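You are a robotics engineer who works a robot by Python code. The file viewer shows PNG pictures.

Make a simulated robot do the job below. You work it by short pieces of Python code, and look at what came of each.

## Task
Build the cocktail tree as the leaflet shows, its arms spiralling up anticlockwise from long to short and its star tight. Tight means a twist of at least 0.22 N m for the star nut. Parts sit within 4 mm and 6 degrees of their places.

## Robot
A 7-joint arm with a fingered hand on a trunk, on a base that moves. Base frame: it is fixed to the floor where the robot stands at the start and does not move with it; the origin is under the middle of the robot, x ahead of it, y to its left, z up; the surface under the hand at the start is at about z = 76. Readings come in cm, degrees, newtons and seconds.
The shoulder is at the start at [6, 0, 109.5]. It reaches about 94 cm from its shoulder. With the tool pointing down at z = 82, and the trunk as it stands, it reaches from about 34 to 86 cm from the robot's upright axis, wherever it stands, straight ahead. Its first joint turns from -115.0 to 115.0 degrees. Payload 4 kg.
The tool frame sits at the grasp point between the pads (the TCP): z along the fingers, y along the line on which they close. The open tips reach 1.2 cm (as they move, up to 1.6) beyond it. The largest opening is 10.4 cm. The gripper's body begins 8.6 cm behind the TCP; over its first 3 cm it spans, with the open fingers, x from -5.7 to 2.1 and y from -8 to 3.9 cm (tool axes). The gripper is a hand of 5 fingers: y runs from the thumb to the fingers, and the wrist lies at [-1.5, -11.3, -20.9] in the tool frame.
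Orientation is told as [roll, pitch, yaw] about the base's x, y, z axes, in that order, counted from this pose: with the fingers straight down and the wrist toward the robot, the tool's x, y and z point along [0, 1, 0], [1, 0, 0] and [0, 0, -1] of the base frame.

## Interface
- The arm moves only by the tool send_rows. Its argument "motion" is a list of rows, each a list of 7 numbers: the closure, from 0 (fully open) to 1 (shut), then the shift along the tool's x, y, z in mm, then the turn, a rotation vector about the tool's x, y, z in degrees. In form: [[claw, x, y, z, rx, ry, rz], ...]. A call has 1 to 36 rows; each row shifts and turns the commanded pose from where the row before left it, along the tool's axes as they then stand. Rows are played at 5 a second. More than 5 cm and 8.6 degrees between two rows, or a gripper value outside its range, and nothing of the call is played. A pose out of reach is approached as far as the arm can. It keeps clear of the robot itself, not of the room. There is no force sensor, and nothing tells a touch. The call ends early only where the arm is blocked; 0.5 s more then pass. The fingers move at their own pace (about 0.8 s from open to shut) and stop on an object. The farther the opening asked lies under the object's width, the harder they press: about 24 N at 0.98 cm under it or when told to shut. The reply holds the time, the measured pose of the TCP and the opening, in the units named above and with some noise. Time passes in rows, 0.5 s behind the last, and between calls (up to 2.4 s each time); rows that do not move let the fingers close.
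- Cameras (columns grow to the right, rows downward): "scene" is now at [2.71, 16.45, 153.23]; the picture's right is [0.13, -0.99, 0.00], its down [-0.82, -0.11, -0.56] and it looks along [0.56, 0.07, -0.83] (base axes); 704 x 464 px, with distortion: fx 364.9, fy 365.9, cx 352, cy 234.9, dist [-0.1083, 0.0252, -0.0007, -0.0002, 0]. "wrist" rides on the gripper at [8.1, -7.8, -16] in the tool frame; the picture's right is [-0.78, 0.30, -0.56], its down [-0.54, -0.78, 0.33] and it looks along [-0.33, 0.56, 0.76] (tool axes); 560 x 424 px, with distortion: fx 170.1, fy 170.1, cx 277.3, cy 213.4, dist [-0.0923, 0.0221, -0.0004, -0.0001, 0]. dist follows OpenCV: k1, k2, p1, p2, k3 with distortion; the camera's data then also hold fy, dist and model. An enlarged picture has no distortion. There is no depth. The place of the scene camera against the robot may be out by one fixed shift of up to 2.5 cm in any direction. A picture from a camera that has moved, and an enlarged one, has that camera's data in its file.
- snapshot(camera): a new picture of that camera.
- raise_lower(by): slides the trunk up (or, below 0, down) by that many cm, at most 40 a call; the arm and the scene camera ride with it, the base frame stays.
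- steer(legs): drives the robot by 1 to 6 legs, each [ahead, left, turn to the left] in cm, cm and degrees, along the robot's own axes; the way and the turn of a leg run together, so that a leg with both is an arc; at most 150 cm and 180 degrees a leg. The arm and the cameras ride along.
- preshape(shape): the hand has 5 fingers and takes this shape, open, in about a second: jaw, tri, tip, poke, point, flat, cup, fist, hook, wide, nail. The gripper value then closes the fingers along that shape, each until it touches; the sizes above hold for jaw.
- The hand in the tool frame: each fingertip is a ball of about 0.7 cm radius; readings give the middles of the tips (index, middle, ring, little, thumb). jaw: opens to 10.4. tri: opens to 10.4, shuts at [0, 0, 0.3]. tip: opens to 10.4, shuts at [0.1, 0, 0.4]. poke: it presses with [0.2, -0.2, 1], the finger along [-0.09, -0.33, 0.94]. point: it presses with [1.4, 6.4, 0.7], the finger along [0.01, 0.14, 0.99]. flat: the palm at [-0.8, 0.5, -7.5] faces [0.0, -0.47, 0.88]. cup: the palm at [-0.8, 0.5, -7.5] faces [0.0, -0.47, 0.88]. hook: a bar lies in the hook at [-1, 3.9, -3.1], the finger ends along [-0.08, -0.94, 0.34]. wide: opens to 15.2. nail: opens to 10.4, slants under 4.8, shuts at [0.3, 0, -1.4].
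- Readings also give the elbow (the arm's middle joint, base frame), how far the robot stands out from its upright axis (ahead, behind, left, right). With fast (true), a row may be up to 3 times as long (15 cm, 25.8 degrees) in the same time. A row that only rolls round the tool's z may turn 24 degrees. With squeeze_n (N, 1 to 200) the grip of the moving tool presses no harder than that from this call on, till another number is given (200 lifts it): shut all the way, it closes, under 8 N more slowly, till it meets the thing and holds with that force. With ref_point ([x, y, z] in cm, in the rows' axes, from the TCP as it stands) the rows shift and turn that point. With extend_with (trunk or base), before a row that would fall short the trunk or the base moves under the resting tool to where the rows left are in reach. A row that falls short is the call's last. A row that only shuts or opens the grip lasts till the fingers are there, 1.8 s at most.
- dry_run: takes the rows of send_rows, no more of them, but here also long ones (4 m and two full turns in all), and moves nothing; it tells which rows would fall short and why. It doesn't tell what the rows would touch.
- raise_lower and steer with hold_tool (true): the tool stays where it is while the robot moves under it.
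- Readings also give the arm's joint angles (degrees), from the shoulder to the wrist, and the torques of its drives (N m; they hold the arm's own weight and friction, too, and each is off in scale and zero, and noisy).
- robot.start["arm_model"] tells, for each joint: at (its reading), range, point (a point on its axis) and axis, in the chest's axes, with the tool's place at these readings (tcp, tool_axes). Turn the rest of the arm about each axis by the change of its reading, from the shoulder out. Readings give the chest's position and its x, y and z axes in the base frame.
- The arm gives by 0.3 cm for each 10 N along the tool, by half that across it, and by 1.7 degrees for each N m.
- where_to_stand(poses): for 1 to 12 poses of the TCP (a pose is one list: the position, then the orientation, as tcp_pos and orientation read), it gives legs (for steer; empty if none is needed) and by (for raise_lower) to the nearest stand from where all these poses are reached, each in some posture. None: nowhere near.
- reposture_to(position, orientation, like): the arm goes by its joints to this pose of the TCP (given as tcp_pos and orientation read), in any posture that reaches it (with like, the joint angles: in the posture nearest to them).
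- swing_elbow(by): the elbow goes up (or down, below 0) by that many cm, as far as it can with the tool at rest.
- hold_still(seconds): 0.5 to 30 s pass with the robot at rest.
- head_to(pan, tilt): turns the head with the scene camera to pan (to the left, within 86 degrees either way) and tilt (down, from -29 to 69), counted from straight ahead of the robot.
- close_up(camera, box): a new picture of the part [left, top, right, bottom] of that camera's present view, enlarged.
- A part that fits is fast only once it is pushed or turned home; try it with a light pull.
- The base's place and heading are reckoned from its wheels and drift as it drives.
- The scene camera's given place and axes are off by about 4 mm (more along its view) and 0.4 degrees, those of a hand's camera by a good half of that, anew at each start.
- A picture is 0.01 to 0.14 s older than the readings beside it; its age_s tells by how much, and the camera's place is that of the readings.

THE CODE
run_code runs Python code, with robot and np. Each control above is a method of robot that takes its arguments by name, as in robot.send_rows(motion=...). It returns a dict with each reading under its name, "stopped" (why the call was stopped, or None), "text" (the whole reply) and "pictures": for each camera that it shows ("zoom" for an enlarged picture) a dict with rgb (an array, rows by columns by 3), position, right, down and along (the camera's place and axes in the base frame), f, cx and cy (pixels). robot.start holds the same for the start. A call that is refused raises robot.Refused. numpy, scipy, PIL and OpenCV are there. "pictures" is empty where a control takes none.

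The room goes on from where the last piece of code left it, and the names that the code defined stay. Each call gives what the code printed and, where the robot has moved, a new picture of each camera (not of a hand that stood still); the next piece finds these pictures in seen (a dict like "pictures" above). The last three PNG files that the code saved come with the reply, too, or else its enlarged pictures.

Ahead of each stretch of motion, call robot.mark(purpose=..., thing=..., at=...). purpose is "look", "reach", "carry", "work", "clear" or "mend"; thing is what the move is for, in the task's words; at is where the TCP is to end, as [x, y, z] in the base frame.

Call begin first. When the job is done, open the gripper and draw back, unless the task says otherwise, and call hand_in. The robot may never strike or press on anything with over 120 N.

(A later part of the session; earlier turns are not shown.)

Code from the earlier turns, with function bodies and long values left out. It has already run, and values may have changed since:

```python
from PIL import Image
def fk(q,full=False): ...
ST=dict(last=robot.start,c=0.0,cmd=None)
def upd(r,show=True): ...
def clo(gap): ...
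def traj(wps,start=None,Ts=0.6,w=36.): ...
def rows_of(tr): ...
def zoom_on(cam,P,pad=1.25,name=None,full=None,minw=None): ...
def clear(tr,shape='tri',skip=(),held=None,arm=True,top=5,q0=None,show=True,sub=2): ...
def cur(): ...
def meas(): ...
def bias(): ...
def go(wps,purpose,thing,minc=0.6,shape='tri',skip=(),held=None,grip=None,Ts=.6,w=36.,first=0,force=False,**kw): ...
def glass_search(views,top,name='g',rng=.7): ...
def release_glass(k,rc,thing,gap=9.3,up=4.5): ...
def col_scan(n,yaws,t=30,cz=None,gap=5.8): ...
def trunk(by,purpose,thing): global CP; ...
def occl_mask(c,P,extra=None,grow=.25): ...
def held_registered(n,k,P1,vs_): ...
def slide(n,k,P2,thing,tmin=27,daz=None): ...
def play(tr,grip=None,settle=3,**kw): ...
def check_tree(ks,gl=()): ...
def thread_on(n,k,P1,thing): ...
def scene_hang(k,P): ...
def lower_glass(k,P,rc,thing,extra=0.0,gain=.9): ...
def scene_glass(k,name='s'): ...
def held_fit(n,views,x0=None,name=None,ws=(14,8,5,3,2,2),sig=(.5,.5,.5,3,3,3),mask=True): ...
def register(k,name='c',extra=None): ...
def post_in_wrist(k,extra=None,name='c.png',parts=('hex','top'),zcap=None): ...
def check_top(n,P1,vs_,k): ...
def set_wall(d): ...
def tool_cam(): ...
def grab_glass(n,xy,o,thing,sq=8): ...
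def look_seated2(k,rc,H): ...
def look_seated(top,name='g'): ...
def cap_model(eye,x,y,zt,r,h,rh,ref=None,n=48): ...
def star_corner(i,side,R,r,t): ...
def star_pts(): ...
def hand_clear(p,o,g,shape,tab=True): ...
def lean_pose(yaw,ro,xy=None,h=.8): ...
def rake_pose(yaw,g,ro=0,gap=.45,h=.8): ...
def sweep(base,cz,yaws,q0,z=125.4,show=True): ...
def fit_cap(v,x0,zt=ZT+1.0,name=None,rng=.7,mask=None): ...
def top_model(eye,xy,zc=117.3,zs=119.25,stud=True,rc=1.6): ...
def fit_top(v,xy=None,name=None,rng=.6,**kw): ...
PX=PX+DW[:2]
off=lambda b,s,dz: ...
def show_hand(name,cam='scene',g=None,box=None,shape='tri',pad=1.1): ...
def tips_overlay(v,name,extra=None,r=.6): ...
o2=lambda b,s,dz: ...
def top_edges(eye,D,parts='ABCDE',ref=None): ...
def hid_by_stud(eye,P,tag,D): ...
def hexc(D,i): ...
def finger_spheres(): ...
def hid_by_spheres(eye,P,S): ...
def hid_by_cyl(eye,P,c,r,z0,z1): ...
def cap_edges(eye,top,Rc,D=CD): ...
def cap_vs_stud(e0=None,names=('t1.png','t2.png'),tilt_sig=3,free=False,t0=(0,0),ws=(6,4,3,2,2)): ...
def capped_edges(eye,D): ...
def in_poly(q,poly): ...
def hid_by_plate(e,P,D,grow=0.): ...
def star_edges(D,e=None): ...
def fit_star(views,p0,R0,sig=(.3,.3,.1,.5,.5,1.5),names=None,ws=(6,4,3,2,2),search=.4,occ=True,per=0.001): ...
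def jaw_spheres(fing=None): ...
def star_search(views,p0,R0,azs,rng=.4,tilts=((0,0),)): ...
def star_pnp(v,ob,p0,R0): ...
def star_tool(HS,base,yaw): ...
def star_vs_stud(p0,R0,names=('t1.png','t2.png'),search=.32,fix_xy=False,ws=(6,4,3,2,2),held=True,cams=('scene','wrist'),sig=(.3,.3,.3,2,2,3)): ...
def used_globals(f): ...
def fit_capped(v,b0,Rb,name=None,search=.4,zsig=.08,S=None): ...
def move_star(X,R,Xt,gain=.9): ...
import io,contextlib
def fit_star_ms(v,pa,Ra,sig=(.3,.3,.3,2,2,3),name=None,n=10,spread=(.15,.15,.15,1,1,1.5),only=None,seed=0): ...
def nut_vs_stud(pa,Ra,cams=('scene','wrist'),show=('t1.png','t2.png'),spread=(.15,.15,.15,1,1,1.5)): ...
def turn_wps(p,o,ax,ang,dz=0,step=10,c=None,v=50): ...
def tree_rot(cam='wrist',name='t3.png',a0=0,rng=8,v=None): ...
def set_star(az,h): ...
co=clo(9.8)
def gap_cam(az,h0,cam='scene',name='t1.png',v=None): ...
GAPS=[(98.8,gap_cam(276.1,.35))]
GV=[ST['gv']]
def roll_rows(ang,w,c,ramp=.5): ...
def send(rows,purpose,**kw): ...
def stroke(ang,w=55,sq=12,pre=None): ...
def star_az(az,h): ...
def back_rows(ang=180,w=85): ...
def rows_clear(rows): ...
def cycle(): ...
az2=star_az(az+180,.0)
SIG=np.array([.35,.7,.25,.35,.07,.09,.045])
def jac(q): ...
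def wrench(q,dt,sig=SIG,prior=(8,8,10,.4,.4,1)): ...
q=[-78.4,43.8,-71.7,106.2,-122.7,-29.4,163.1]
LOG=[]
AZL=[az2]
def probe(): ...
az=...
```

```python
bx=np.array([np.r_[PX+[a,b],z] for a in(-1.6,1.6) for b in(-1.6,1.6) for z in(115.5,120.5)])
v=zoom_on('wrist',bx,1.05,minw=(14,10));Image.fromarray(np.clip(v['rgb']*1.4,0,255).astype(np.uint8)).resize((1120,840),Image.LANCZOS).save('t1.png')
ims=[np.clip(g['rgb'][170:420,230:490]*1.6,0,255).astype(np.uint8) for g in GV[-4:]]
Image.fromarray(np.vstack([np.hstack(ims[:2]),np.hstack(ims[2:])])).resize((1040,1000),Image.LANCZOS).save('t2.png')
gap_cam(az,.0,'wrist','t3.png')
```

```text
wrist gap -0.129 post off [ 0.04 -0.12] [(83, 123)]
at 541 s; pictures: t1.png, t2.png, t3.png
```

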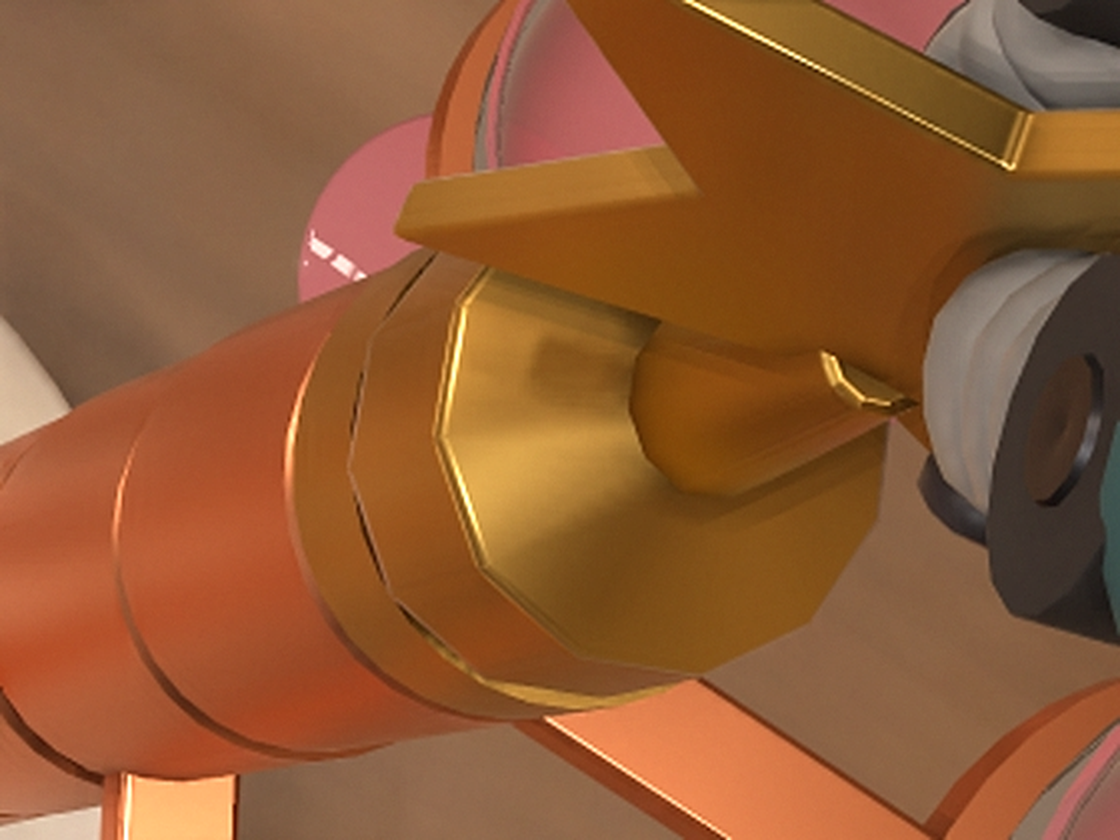

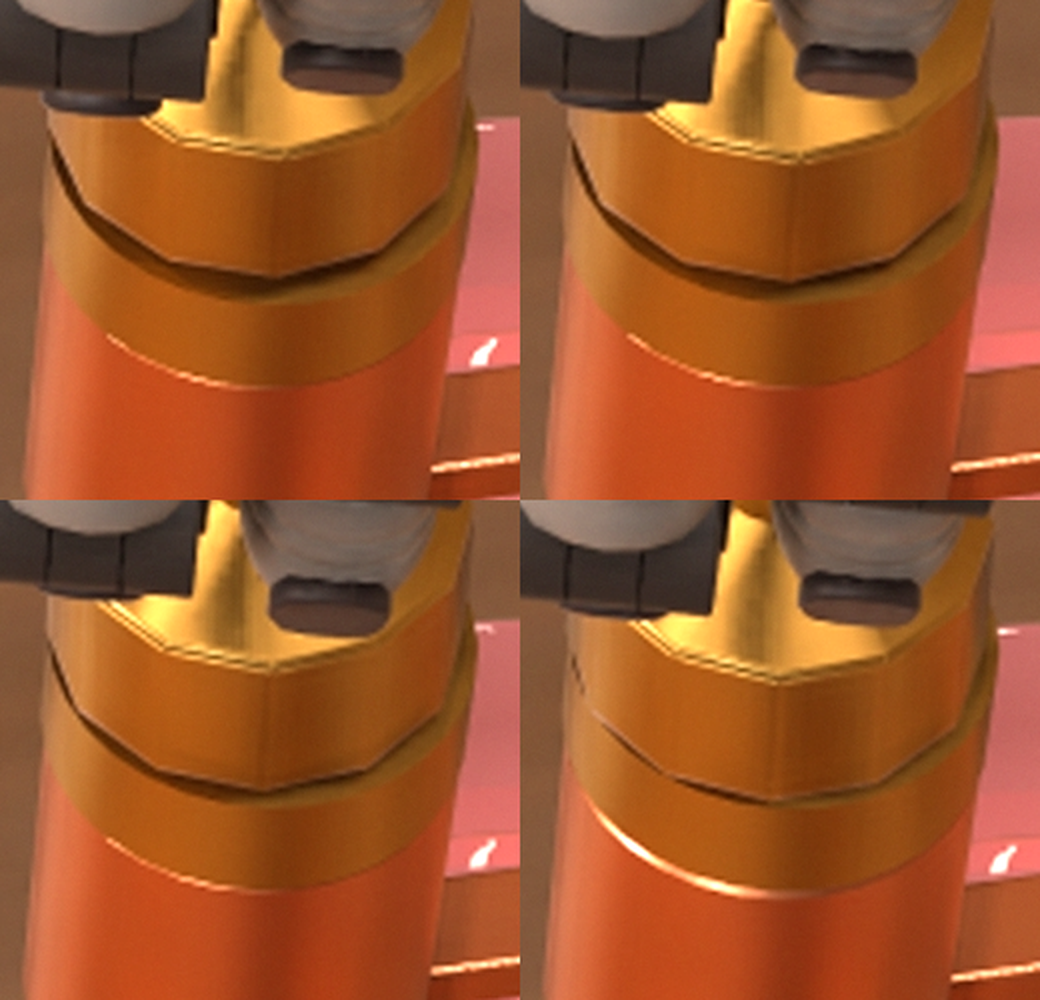

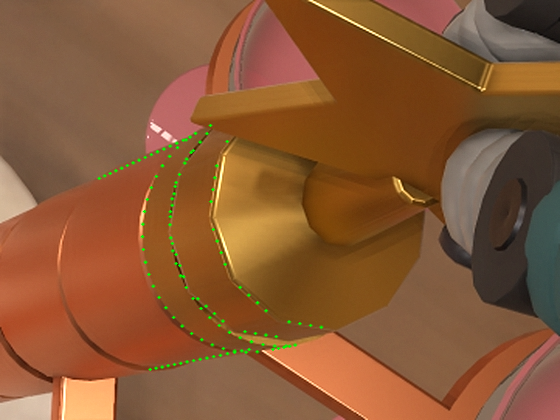

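```python
r=send(roll_rows(22,25,1.,ramp=.25),'work')
with contextlib.redirect_stdout(io.StringIO()): az=probe()
print('  LOG',[float(x) if np.ndim(x)==0 else x for x in LOG[-1]])
v=zoom_on('wrist',bx,1.05,minw=(14,10));Image.fromarray(np.clip(v['rgb']*1.4,0,255).astype(np.uint8)).resize((1120,840),Image.LANCZOS).save('t1.png')
```

```text
t 542.4 tcp [44.03, 19.59, 124.93] [-0.1, -0.3, 2.1] gap 0.01 stop None 
 q [-76.4, 40.7, -68.3, 106.8, -122.9, -27.0, 158.8] elbow [1.51, 22.04, 161.34] chest [-9.78, 0.33, 135.01] 
 tips [[0.44, 0.41, 0.34], [-0.97, 0.62, 0.32], [-2.77, 0.61, -0.05], [-4.28, 0.2, -1.2], [-0.12, -0.85, 0.2]] tq [-0.48, -20.41, -4.53, -6.46, 0.46, 0.29, 0.33]
 cmd [ 44.09  19.49 125.  ] [0. 0. 2.] off aim [-0.06  0.1  -0.07] [-0.1 -0.3  0.1]
  LOG [2.0, 0.1, 2.3, -0.17, 180.3, [-0.48, -20.41, -4.53, -6.46, 0.46, 0.29, 0.33], [0.41, 0.62, 0.61, 0.2, -0.85], [0.44, -0.97, -2.77, -4.28, -0.12]]
at 542 s; pictures: scene, wrist, t2.png, t3.png, t1.png
```

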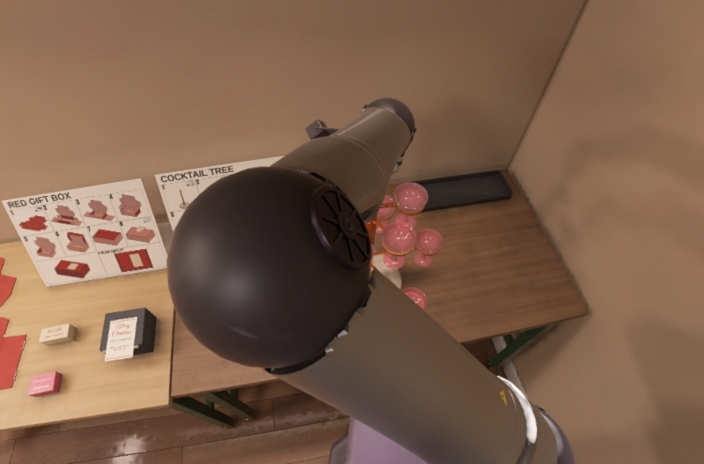

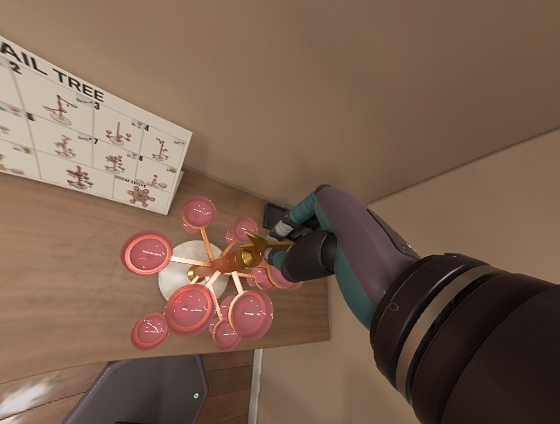

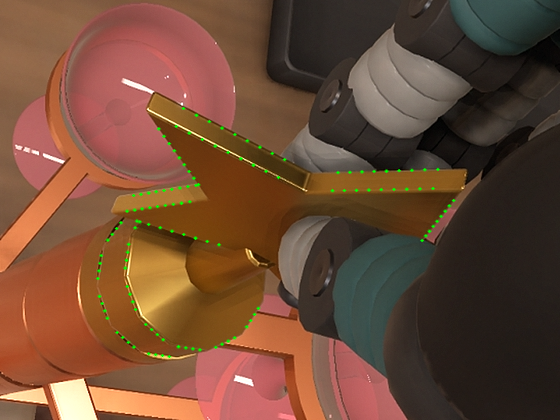

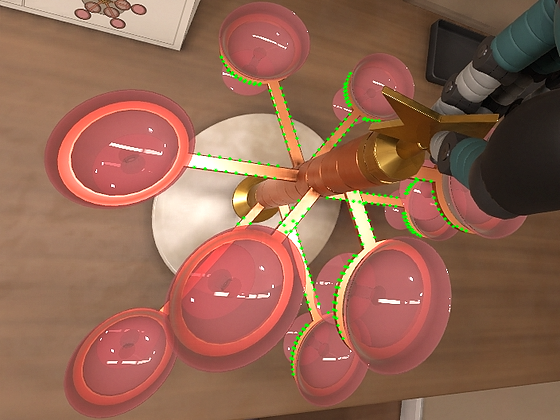

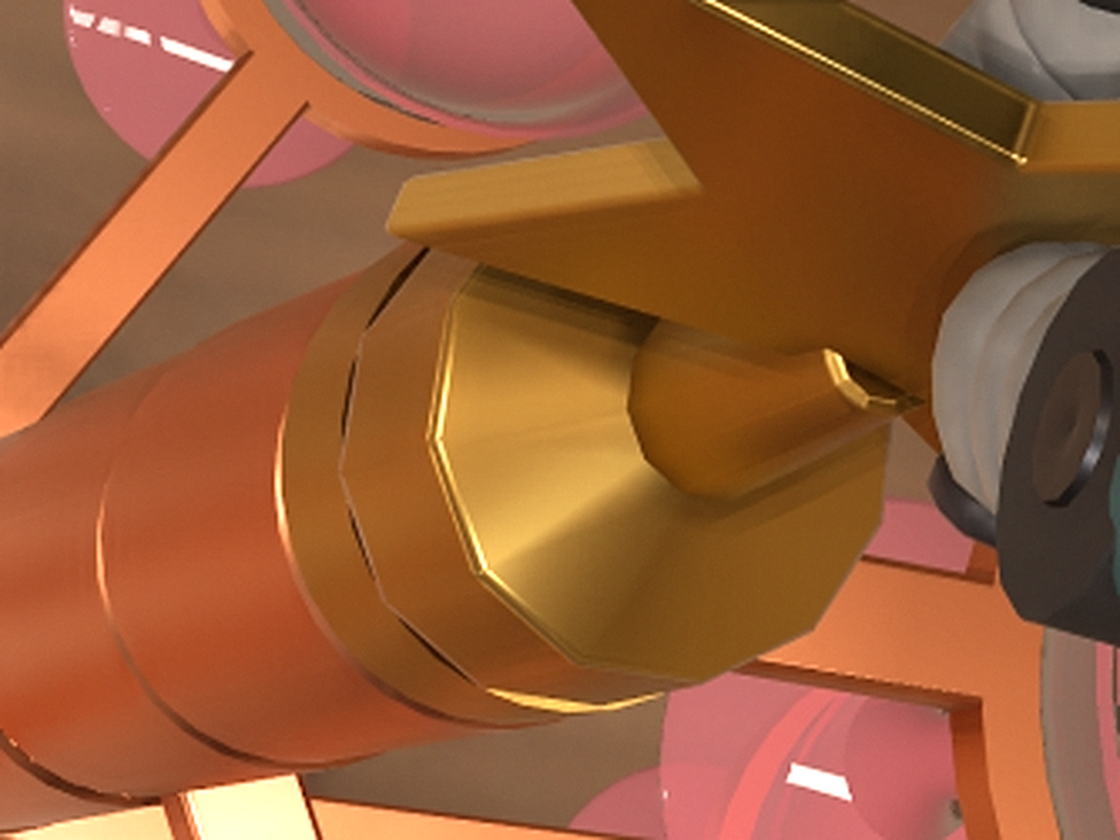

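```python
set_star(az,.0);rows=back_rows(180);cl=rows_clear(rows);assert cl[0][1][0]>.5
r=send(rows,'reach');az2=star_az(az+180,.0);GAPS.append((GAPS[-1][0]+180,float(gap_cam(az2,-.03))));GV.append(ST['gv']);print(np.round(GAPS,3).tolist())
ims=[np.clip(g['rgb'][170:420,230:490]*1.6,0,255).astype(np.uint8) for g in GV[-4:]]
Image.fromarray(np.vstack([np.hstack(ims[:2]),np.hstack(ims[2:])])).resize((1040,1000),Image.LANCZOS).save('t2.png')
v=zoom_on('wrist',bx,1.05,minw=(14,10));Image.fromarray(np.clip(v['rgb']*1.4,0,255).astype(np.uint8)).resize((1120,840),Image.LANCZOS).save('t3.png')
```

```text
clear: hand-star 0.7@8, hand-post 5.8@15 | joint margin (99, 0) q end [ -76.   41.  -68.  107. -123.  -27.  159.]
t 547.3 tcp [43.88, 19.77, 125.01] [0.2, 0.2, -178.0] gap 6.06 stop None 
 q [-29.7, 56.9, -23.2, 49.5, -154.0, -112.8, 10.3] elbow [21.5, 14.44, 154.09] chest [-9.75, 0.32, 135.02] 
 tips [[0.69, 3.7, 0.35], [-1.08, 4.1, 0.25], [-2.77, 4.34, 0.0], [-4.21, 4.53, -1.3], [0.04, -3.22, 0.28]] tq [0.81, -31.67, -1.9, -5.68, 0.17, -0.71, 0.18]
 cmd [ 44.09  19.49 125.  ] [  0.   0. 182.] off aim [-0.21  0.28  0.01] [0.2 0.2 0. ]
wrist star base [ 44.09  19.78 118.34] tilt [-0.14 -0.13] az -86.5 [(120, 138)]
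  plate against the hand 1.5 axis in tool [-0.02 -0.02  0.92]
scene gap 0.003 post off [ 0.03 -0.02] [(79, 136)]
[[98.8, 0.348], [273.8, 0.297], [453.8, 0.233], [633.8, 0.172], [813.8, 0.111], [993.8, 0.058], [1176.8, 0.052], [1356.8, 0.003]]
at 547 s; pictures: scene, wrist, t1.png, t2.png, t3.png
```

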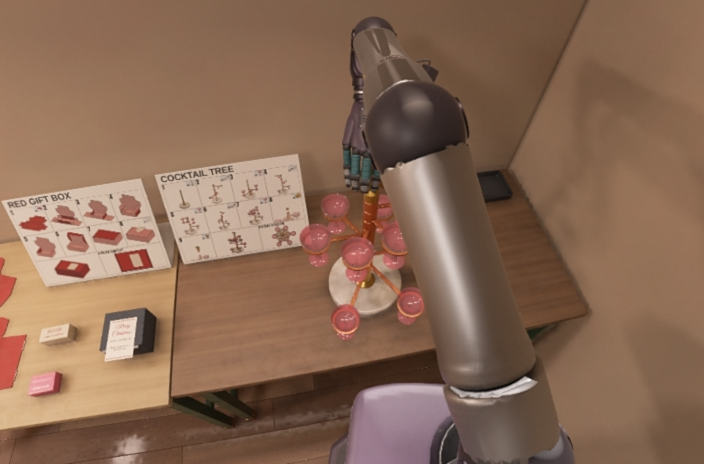

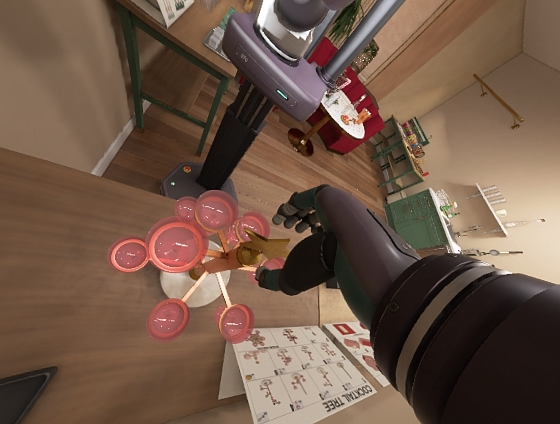

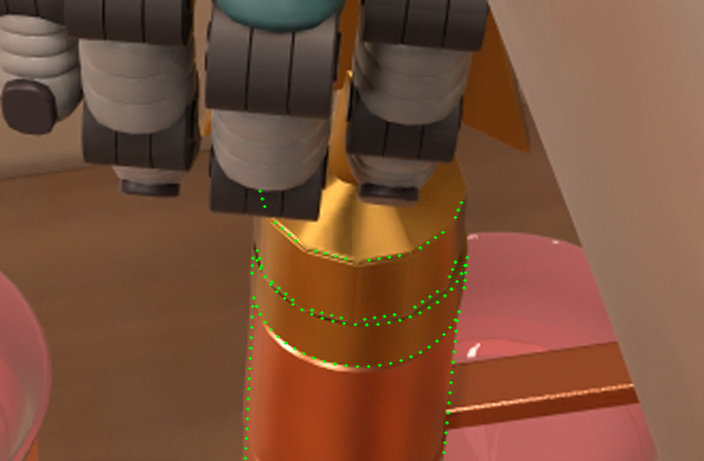

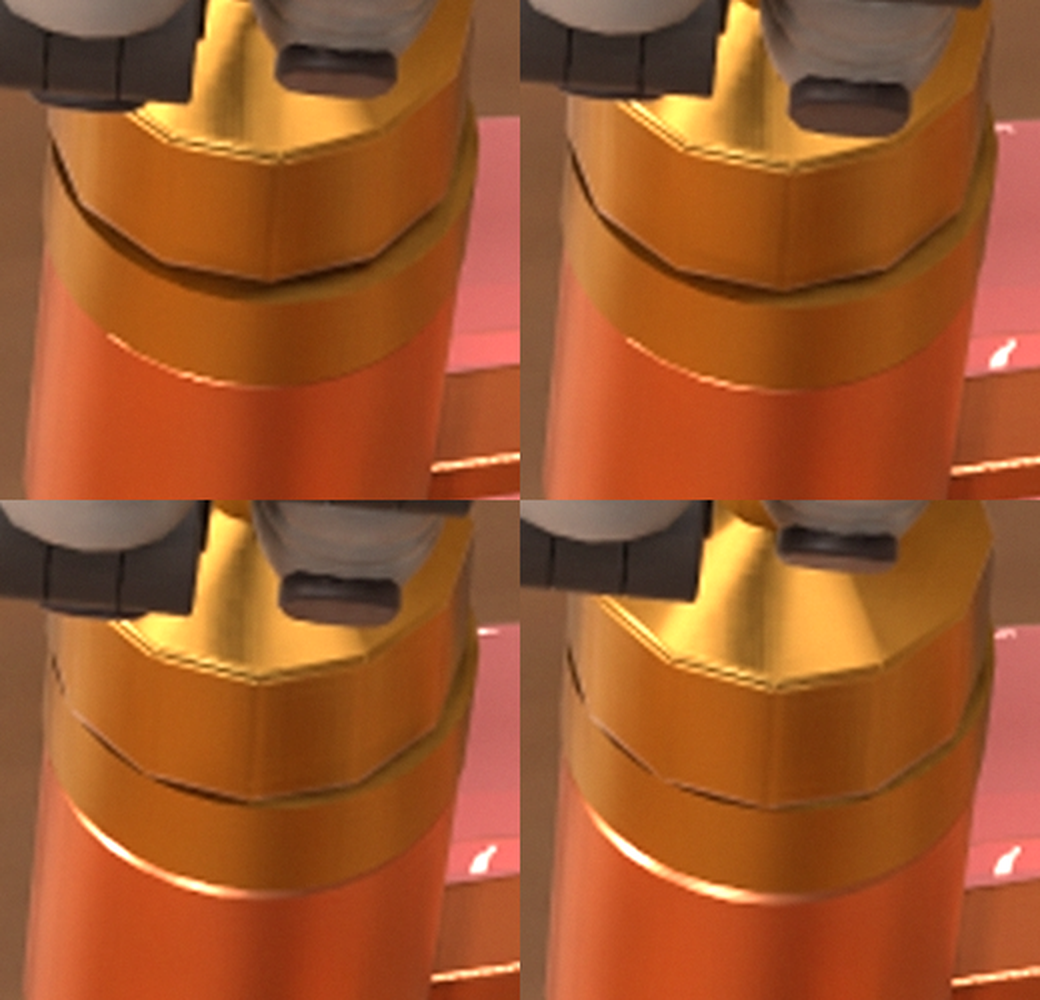

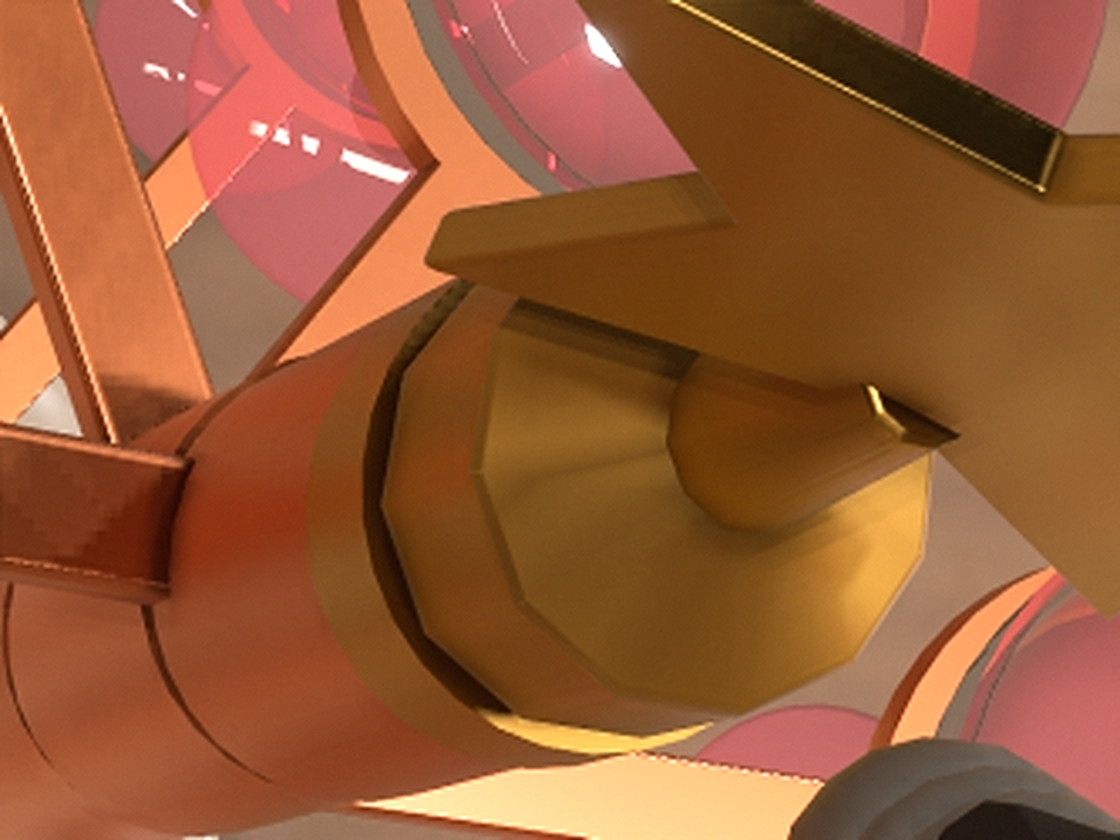

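```python
T_un=np.array(ST['last']['joint torques']);LOG0=LOG;LOG=[];AZL=[az2]
def qprobe():
    with contextlib.redirect_stdout(io.StringIO()): az=probe()
    print('  LOG',[float(x) if np.ndim(x)==0 else x for x in LOG[-1]]);return az
r=stroke(20,w=25,sq=200,pre=[float(clo(4.)),0,0,1.0,0,0,0]);az=qprobe()
while cur()[1][2]>24 and LOG[-1][2]<5.5 and abs(LOG[-1][3])<1.6:
    r=send(roll_rows(20,30,1.,ramp=.25),'work');az=qprobe()
```

```text
t 551.8 tcp [43.96, 19.56, 124.91] [0.4, 0.5, 162.0] gap 0.12 stop None 
 q [-26.9, 54.5, -22.8, 54.0, -145.3, -107.6, 26.2] elbow [21.39, 13.18, 155.21] chest [-9.8, 0.35, 134.96] 
 tips [[0.77, 0.68, 0.44], [-1.09, 0.7, 0.32], [-2.67, 0.61, 0.05], [-4.27, 0.46, -1.17], [0.11, -0.61, 0.24]] tq [1.63, -32.81, -2.74, -6.17, 0.05, -0.36, 0.21]
 cmd [ 44.09  19.49 124.9 ] [  0.   0. 162.] off aim [-0.13  0.07  0.01] [0.4 0.5 0. ]
  LOG [162.0, 0.0, -0.4, -0.43, 22.0, [1.63, -32.81, -2.74, -6.17, 0.05, -0.36, 0.21], [0.68, 0.7, 0.61, 0.46, -0.61], [0.77, -1.09, -2.67, -4.27, 0.11]]
t 553.1 tcp [43.98, 19.53, 124.9] [0.3, 0.4, 142.1] gap 0.12 stop None 
 q [-26.1, 50.9, -24.8, 61.3, -136.6, -100.0, 39.4] elbow [20.57, 12.04, 157.38] chest [-9.83, 0.11, 134.98] 
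 tips [[0.74, 0.63, 0.29], [-1.09, 0.7, 0.32], [-2.67, 0.61, 0.05], [-4.27, 0.46, -1.17], [0.11, -0.61, 0.24]] tq [1.54, -30.41, -2.25, -6.37, 0.68, -0.26, 0.11]
 cmd [ 44.09  19.49 124.9 ] [  0.   0. 142.] off aim [-0.11  0.04  0.  ] [0.3 0.4 0.1]
  LOG [142.0, 0.1, 0.1, -0.34, 41.4, [1.54, -30.41, -2.25, -6.37, 0.68, -0.26, 0.11], [0.63, 0.7, 0.61, 0.46, -0.61], [0.74, -1.09, -2.67, -4.27, 0.11]]
t 554.6 tcp [43.94, 19.51, 124.86] [0.1, 0.2, 122.0] gap 0.1 stop None 
 q [-26.7, 46.2, -27.3, 70.8, -128.9, -90.0, 50.7] elbow [18.76, 11.32, 159.0] chest [-9.84, 0.08, 134.98] 
 tips [[0.55, 0.72, 0.45], [-1.09, 0.7, 0.32], [-2.81, 0.67, 0.09], [-4.27, 0.46, -1.17], [0.02, -0.6, 0.15]] tq [0.53, -30.02, -2.13, -6.28, 1.21, -0.11, 0.09]
 cmd [ 44.09  19.49 124.9 ] [  0.   0. 122.] off aim [-0.15  0.02 -0.04] [0.1 0.2 0. ]
  LOG [122.0, 0.0, -2.4, -0.86, 63.9, [0.53, -30.02, -2.13, -6.28, 1.21, -0.11, 0.09], [0.72, 0.7, 0.67, 0.46, -0.6], [0.55, -1.09, -2.81, -4.27, 0.02]]
t 556.1 tcp [43.93, 19.54, 124.85] [-0.3, 0.4, 102.1] gap 0.11 stop None 
 q [-29.4, 41.1, -30.4, 80.8, -122.5, -78.1, 61.2] elbow [15.91, 11.09, 160.98] chest [-9.85, 0.08, 134.99] 
 tips [[0.76, 0.65, 0.27], [-1.09, 0.7, 0.32], [-2.67, 0.69, 0.0], [-4.27, 0.46, -1.17], [-0.02, -0.53, 0.28]] tq [0.59, -27.47, -2.28, -6.08, 1.2, -0.11, 0.1]
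 cmd [ 44.09  19.49 124.9 ] [  0.   0. 102.] off aim [-0.16  0.05 -0.05] [-0.3  0.4  0.1]
  LOG [102.0, 0.1, -0.1, -0.2, 81.5, [0.59, -27.47, -2.28, -6.08, 1.2, -0.11, 0.1], [0.65, 0.7, 0.69, 0.46, -0.53], [0.76, -1.09, -2.67, -4.27, -0.02]]
t 557.6 tcp [43.91, 19.52, 124.85] [-0.2, 0.4, 82.0] gap 0.1 stop None 
 q [-33.4, 36.3, -33.7, 90.0, -116.8, -65.5, 72.4] elbow [13.14, 11.34, 163.1] chest [-9.88, 0.07, 134.99] 
 tips [[0.55, 0.62, 0.35], [-1.09, 0.7, 0.32], [-2.67, 0.69, 0.0], [-4.27, 0.46, -1.17], [0.01, -0.68, 0.36]] tq [0.49, -24.58, -2.47, -6.83, 1.21, 0.0, 0.2]
 cmd [ 44.09  19.49 124.9 ] [ 0.  0. 82.] off aim [-0.18  0.03 -0.05] [-0.2  0.4  0. ]
  LOG [82.0, 0.0, 0.0, -0.06, 101.5, [0.49, -24.58, -2.47, -6.83, 1.21, 0.0, 0.2], [0.62, 0.7, 0.69, 0.46, -0.68], [0.55, -1.09, -2.67, -4.27, 0.01]]
t 559.1 tcp [43.9, 19.59, 124.86] [-0.4, 0.2, 62.3] gap 0.06 stop None 
 q [-39.5, 32.1, -37.2, 97.9, -112.6, -51.5, 84.8] elbow [10.19, 11.67, 164.57] chest [-9.97, 0.18, 134.9] 
 tips [[0.61, 0.53, 0.26], [-0.95, 0.71, 0.49], [-2.7, 0.79, 0.07], [-4.27, 0.46, -1.17], [0.01, -0.68, 0.36]] tq [0.77, -23.05, -2.47, -6.33, 1.06, 0.23, 0.27]
 cmd [ 44.09  19.49 124.9 ] [ 0.  0. 62.] off aim [-0.19  0.1  -0.04] [-0.4  0.2  0.3]
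  LOG [62.0, 0.3, 5.3, -0.38, 116.0, [0.77, -23.05, -2.47, -6.33, 1.06, 0.23, 0.27], [0.53, 0.71, 0.79, 0.46, -0.68], [0.61, -0.95, -2.7, -4.27, 0.01]]
t 561.0 tcp [43.96, 19.57, 124.83] [-0.3, -0.1, 42.4] gap 0.1 stop None 
 q [-47.8, 29.0, -41.6, 104.0, -111.2, -37.0, 101.0] elbow [7.41, 12.44, 165.46] chest [-9.84, 0.23, 134.92] 
 tips [[0.61, 0.42, 0.32], [-0.96, 0.84, 0.43], [-2.71, 1.1, 0.11], [-4.27, 0.46, -1.17], [-0.14, -0.81, 0.33]] tq [1.55, -19.4, -3.56, -5.91, 0.45, 0.49, 0.39]
 cmd [ 44.09  19.49 124.9 ] [ 0.  0. 42.] off aim [-0.13  0.08 -0.07] [-0.3 -0.1  0.4]
  LOG [42.0, 0.4, 12.4, -0.1, 128.8, [1.55, -19.4, -3.56, -5.91, 0.45, 0.49, 0.39], [0.42, 0.84, 1.1, 0.46, -0.81], [0.61, -0.96, -2.71, -4.27, -0.14]]
at 561 s; pictures: scene, wrist, t2.png, t3.png
```

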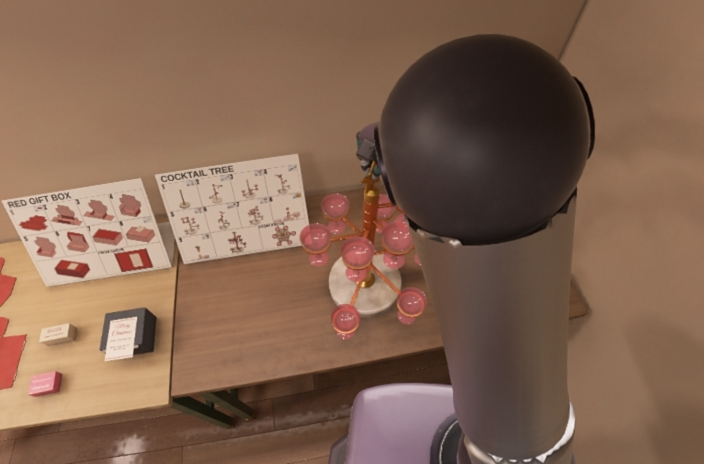

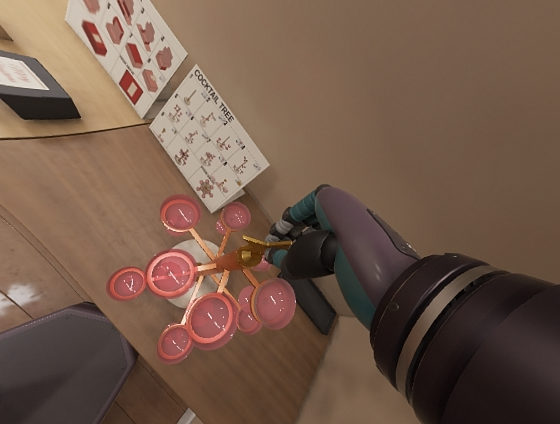

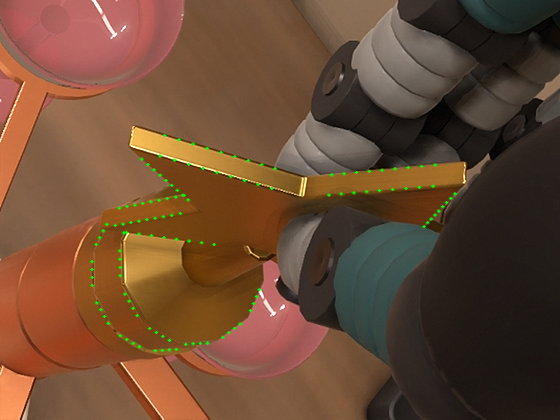

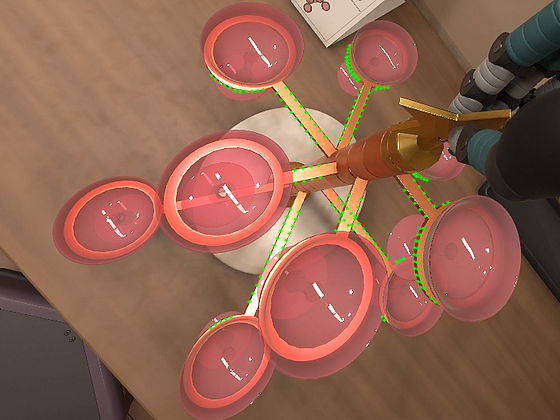

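```python
r=send(roll_rows(10,12,1.,ramp=.2),'work');az=qprobe()
TQ=[r['joint torques']];YW=[r['orientation'][2]]
print(r['text'])
q=r['joint angles'];print(jac(q).round(2))
```

```text
t 562.6 tcp [44.0, 19.58, 124.83] [-0.3, -0.2, 32.6] gap 0.07 stop None 
 q [-53.3, 28.8, -45.2, 105.9, -112.8, -30.6, 112.0] elbow [6.05, 13.35, 165.73] chest [-9.86, 0.24, 134.93] 
 tips [[0.7, 0.29, 0.23], [-0.96, 0.84, 0.43], [-2.71, 1.35, 0.05], [-4.27, 0.46, -1.17], [-0.14, -0.81, 0.33]] tq [1.86, -17.72, -4.02, -5.03, 0.25, 0.71, 0.43]
 cmd [ 44.09  19.49 124.9 ] [ 0.  0. 32.] off aim [-0.09  0.09 -0.07] [-0.3 -0.2  0.6]
  LOG [32.0, 0.6, 16.4, -0.33, 134.5, [1.86, -17.72, -4.02, -5.03, 0.25, 0.71, 0.43], [0.29, 0.84, 1.35, 0.46, -0.81], [0.7, -0.96, -2.71, -4.27, -0.14]]
time: 562.6
tcp_pos: [44.0, 19.58, 124.83]
orientation: [-0.3, -0.2, 32.6]
finger_gap: 0.07
shape: jaw
fingertips: [[0.7, 0.29, 0.23], [-0.96, 0.84, 0.43], [-2.71, 1.35, 0.05], [-4.27, 0.46, -1.17], [-0.14, -0.81, 0.33]]
joint angles: [-53.3, 28.8, -45.2, 105.9, -112.8, -30.6, 112.0]
joint torques: [1.86, -17.72, -4.02, -5.03, 0.25, 0.71, 0.43]
elbow: [6.05, 13.35, 165.73]
joints allow a turn about the tool's z of: [40.0, -330.0]
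trunk travel left (down, up): [-93.0, 6.0]
robot x, y, heading: [-9.86, -0.21, -0.1]
stands out: [59.9, 27.6, 27.6, 27.6]
chest position: [-9.86, 0.24, 134.93]
chest axes: [[1.0, -0.0021, -0.0011], [0.0021, 1.0, -0.0017], [0.0011, 0.0017, 1.0]]
head pan, tilt: [7.6, 55.6]
[[ 0.2  -0.06 -0.21 -0.35  0.05  0.19 -0.01]
 [-0.48 -0.08  0.45 -0.21  0.12 -0.14  0.04]
 [ 0.   -0.44 -0.13 -0.36  0.06  0.03  0.01]
 [ 0.   -0.8   0.29 -0.19  0.82 -0.42  0.51]
 [ 0.    0.6   0.39  0.92 -0.04 -0.72  0.32]
 [-1.   -0.    0.88 -0.34 -0.57 -0.56 -0.8 ]]
at 563 s; pictures: scene, wrist, t2.png, t3.png
```

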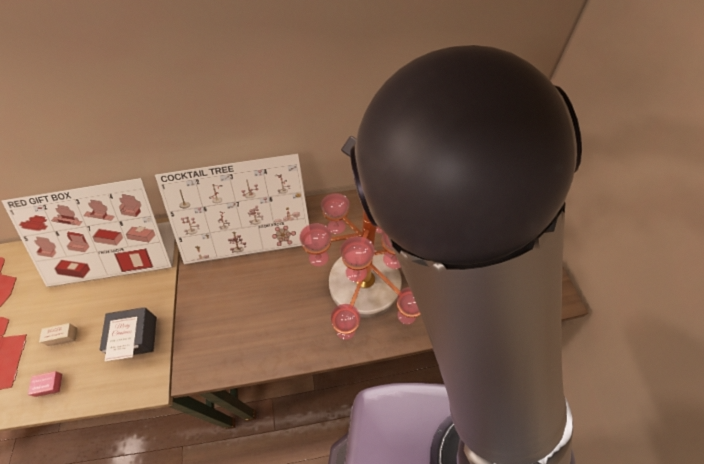

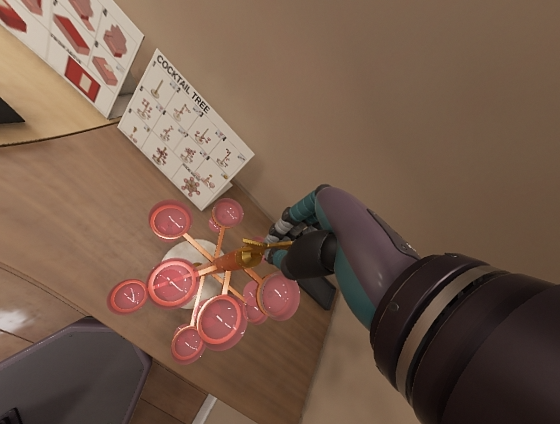

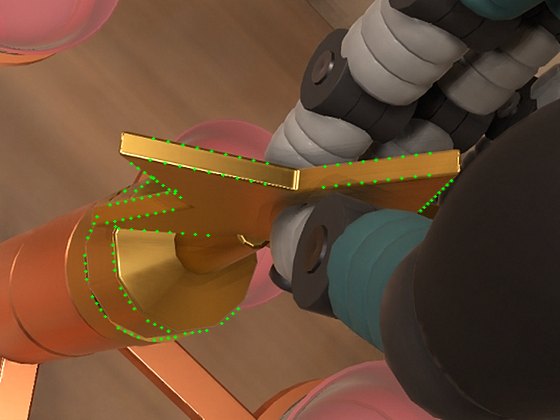

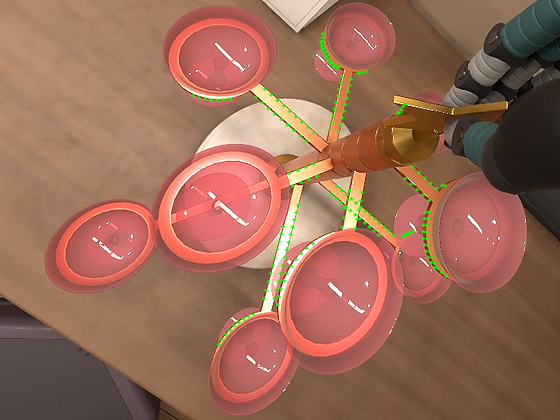

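```python
r=send(roll_rows(7,12,1.,ramp=.2),'work');az=qprobe()
TQ=[r['joint torques']];YW=[r['orientation']]
for i in range(2):
    r=upd(robot.hold_still(seconds=.5),show=False);TQ.append(r['joint torques']);YW.append(r['orientation'])
print(np.array(TQ),np.array(YW));QL=r['joint angles'];az_loaded=az
```

```text
t 563.9 tcp [43.99, 19.61, 124.85] [-0.5, 0.1, 25.6] gap 0.12 stop None 
 q [-58.4, 29.7, -49.4, 106.4, -115.7, -27.7, 122.3] elbow [5.01, 14.69, 165.42] chest [-9.86, 0.26, 134.92] 
 tips [[0.49, 0.44, 0.17], [-1.09, 0.85, 0.43], [-2.69, 1.34, 0.06], [-4.27, 0.46, -1.17], [-0.13, -0.71, 0.3]] tq [2.18, -19.0, -4.37, -6.24, 0.49, 0.89, 0.49]
 cmd [ 44.09  19.49 124.9 ] [ 0.  0. 25.] off aim [-0.1   0.12 -0.05] [-0.5  0.1  0.6]
  LOG [25.0, 0.6, 20.9, -0.13, 137.1, [2.18, -19.0, -4.37, -6.24, 0.49, 0.89, 0.49], [0.44, 0.85, 1.34, 0.46, -0.71], [0.49, -1.09, -2.69, -4.27, -0.13]]
[[  2.18 -19.    -4.37  -6.24   0.49   0.89   0.49]
 [  1.87 -19.31  -3.86  -6.37   0.61   0.68   0.58]
 [  1.43 -19.82  -3.72  -6.2    0.68   0.68   0.59]] [[-0.5  0.1 25.6]
 [-0.5  0.1 25.6]
 [-0.5  0.1 25.6]]
at 565 s; pictures: scene, wrist, t2.png, t3.png
```

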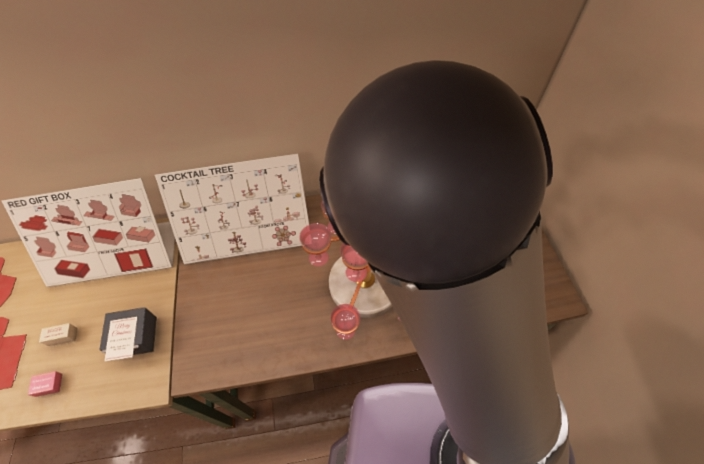

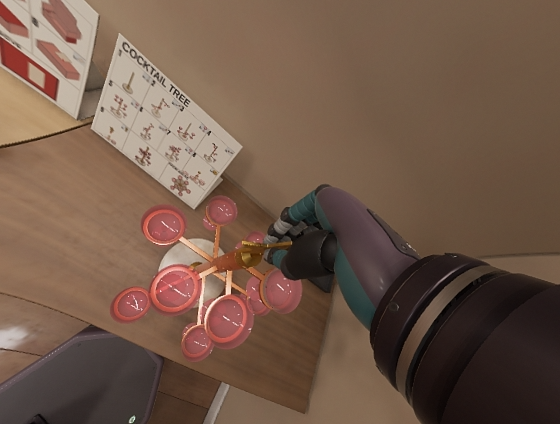

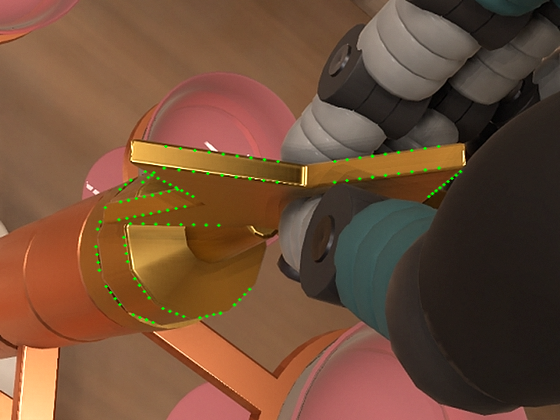

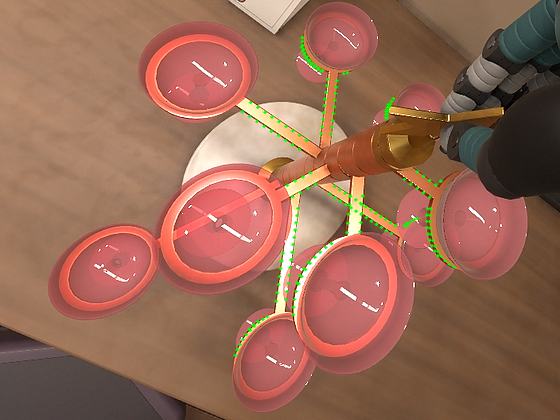

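```python
r=send([[float(co),0,0,0,0,0,0.0]],'clear');TU=[r['joint torques']];YU=[r['orientation']]
r=upd(robot.hold_still(seconds=.5),show=False);TU.append(r['joint torques']);YU.append(r['orientation'])
print(np.array(TU),np.array(YU));dt=np.mean(TQ,0)-np.mean(TU,0);print('diff',dt)
w=wrench(QL,dt,sig=SIG*.65);print('from joint 7 alone',dt[6]/jac(QL)[5,6],'from the give',(np.mean(YW,0)[2]-np.mean(YU,0)[2])/1.7)
azf=star_az(az_loaded,0.);print('spring back',azf-az_loaded);tree_rot(rng=3)
```

```text
t 566.5 tcp [44.01, 19.65, 124.85] [-0.5, 0.1, 24.9] gap 9.55 stop None 
 q [-59.0, 29.9, -49.9, 106.5, -116.0, -27.4, 123.3] elbow [4.84, 15.26, 165.06] chest [-9.85, 0.21, 134.93] 
 tips [[0.64, 5.59, 0.3], [-1.17, 5.61, 0.42], [-2.68, 5.71, 0.01], [-4.31, 5.3, -1.71], [0.01, -5.67, 0.31]] tq [0.96, -19.22, -3.01, -5.74, 0.39, 0.3, 0.13]
 cmd [ 44.09  19.49 124.9 ] [ 0.  0. 25.] off aim [-0.08  0.16 -0.05] [-0.5  0.1 -0.1]
[[  0.96 -19.22  -3.01  -5.74   0.39   0.3    0.13]
 [  0.97 -19.04  -3.    -5.85   0.39   0.33   0.13]] [[-0.5  0.1 24.9]
 [-0.5  0.1 24.9]]
diff [ 0.86 -0.25 -0.98 -0.47  0.2   0.43  0.42]
force on the star [ 1.  -0.2  1.7] moment [-0.25  0.33 -0.58] sd [1.2  0.44 0.9  0.15 0.22 0.1 ]
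from joint 7 alone -0.529776147635531 from the give 0.4117647058823567
wrist star base [ 43.91  19.41 118.49] tilt [0.12 0.16] az 136.8 [(107, 134)]
  plate against the hand 21.9 axis in tool [-0.06 -0.31  0.7 ]
spring back 0.3851151638500028
tree turned -0.32 shift [-0.07 -0.07 -0.04] [(168, 189)]
at 567 s; pictures: scene, wrist, t2.png, t3.png
```

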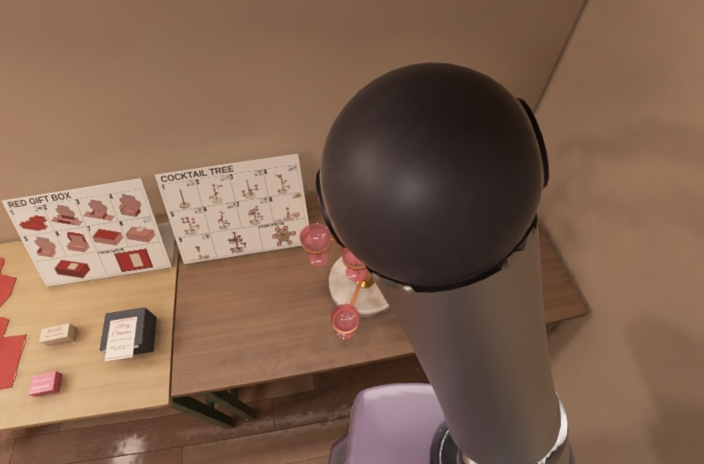

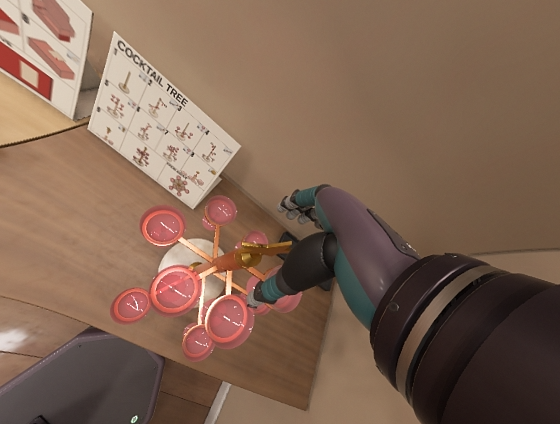

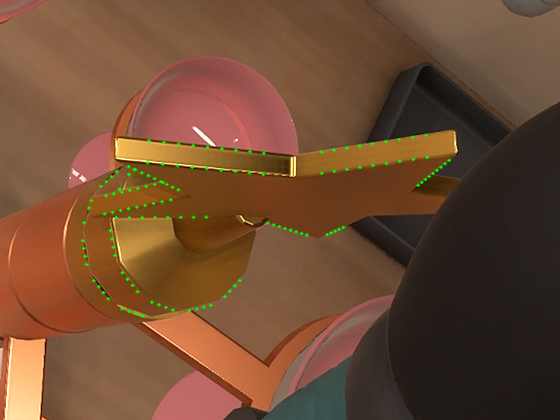

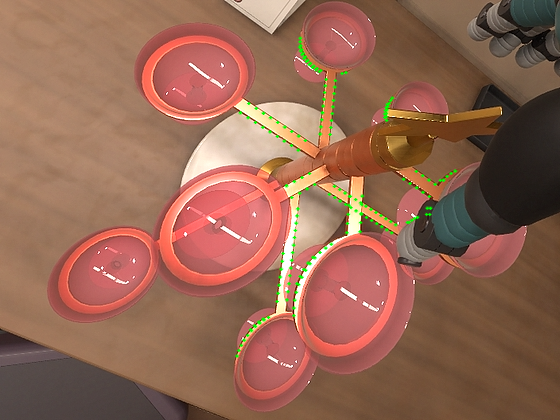

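```python
set_star(azf,0.);p,o=cur()
wps=[(p+[0,0,7.5],o,0.,10),((44,8,135),(0,0,40),0.,18),((44,-12,132),(0,0,60),0.,22)]
tr=traj(wps);cl=clear(tr,shape='jaw');d=robot.dry_run(motion=rows_of(tr));print(len(tr),d['text'].split('\n')[0])
r=go(wps,'clear','star nut',shape='jaw')
```

```text
clear: hand-star 3.5@1, hand-post 6.6@0, hand-cap 6.7@0, hand-T8 7.7@0, hand-H8 9.4@0 | joint margin (np.float64(25.5), 15.0) q end [  -8.   39.  -56.   83. -113.  -89.   65.]
16 every row is in reach
clear: hand-star 3.5@1, hand-post 6.6@0, hand-cap 6.7@0, hand-T8 7.7@0, hand-H8 9.4@0 | joint margin (np.float64(25.5), 15.0) q end [  -8.   39.  -56.   83. -113.  -89.   65.]
t 571.2 tcp [43.77, -11.92, 132.12] [-0.4, 0.0, 59.8] gap 9.96 stop None 
 q [-5.4, 35.1, -49.0, 84.7, -117.4, -85.3, 66.1] elbow [15.95, 2.39, 163.59] chest [-9.86, 0.0, 135.05] 
 tips [[0.64, 5.82, 0.33], [-1.07, 5.9, 0.35], [-2.71, 6.02, 0.0], [-4.33, 5.72, -1.94], [0.0, -5.87, 0.13]] tq [0.66, -23.51, -2.79, -5.52, 0.89, -0.26, 0.17]
 off aim [-0.23  0.08  0.12] [-0.4  0.  -0.2]
at 571 s; pictures: scene, wrist
```

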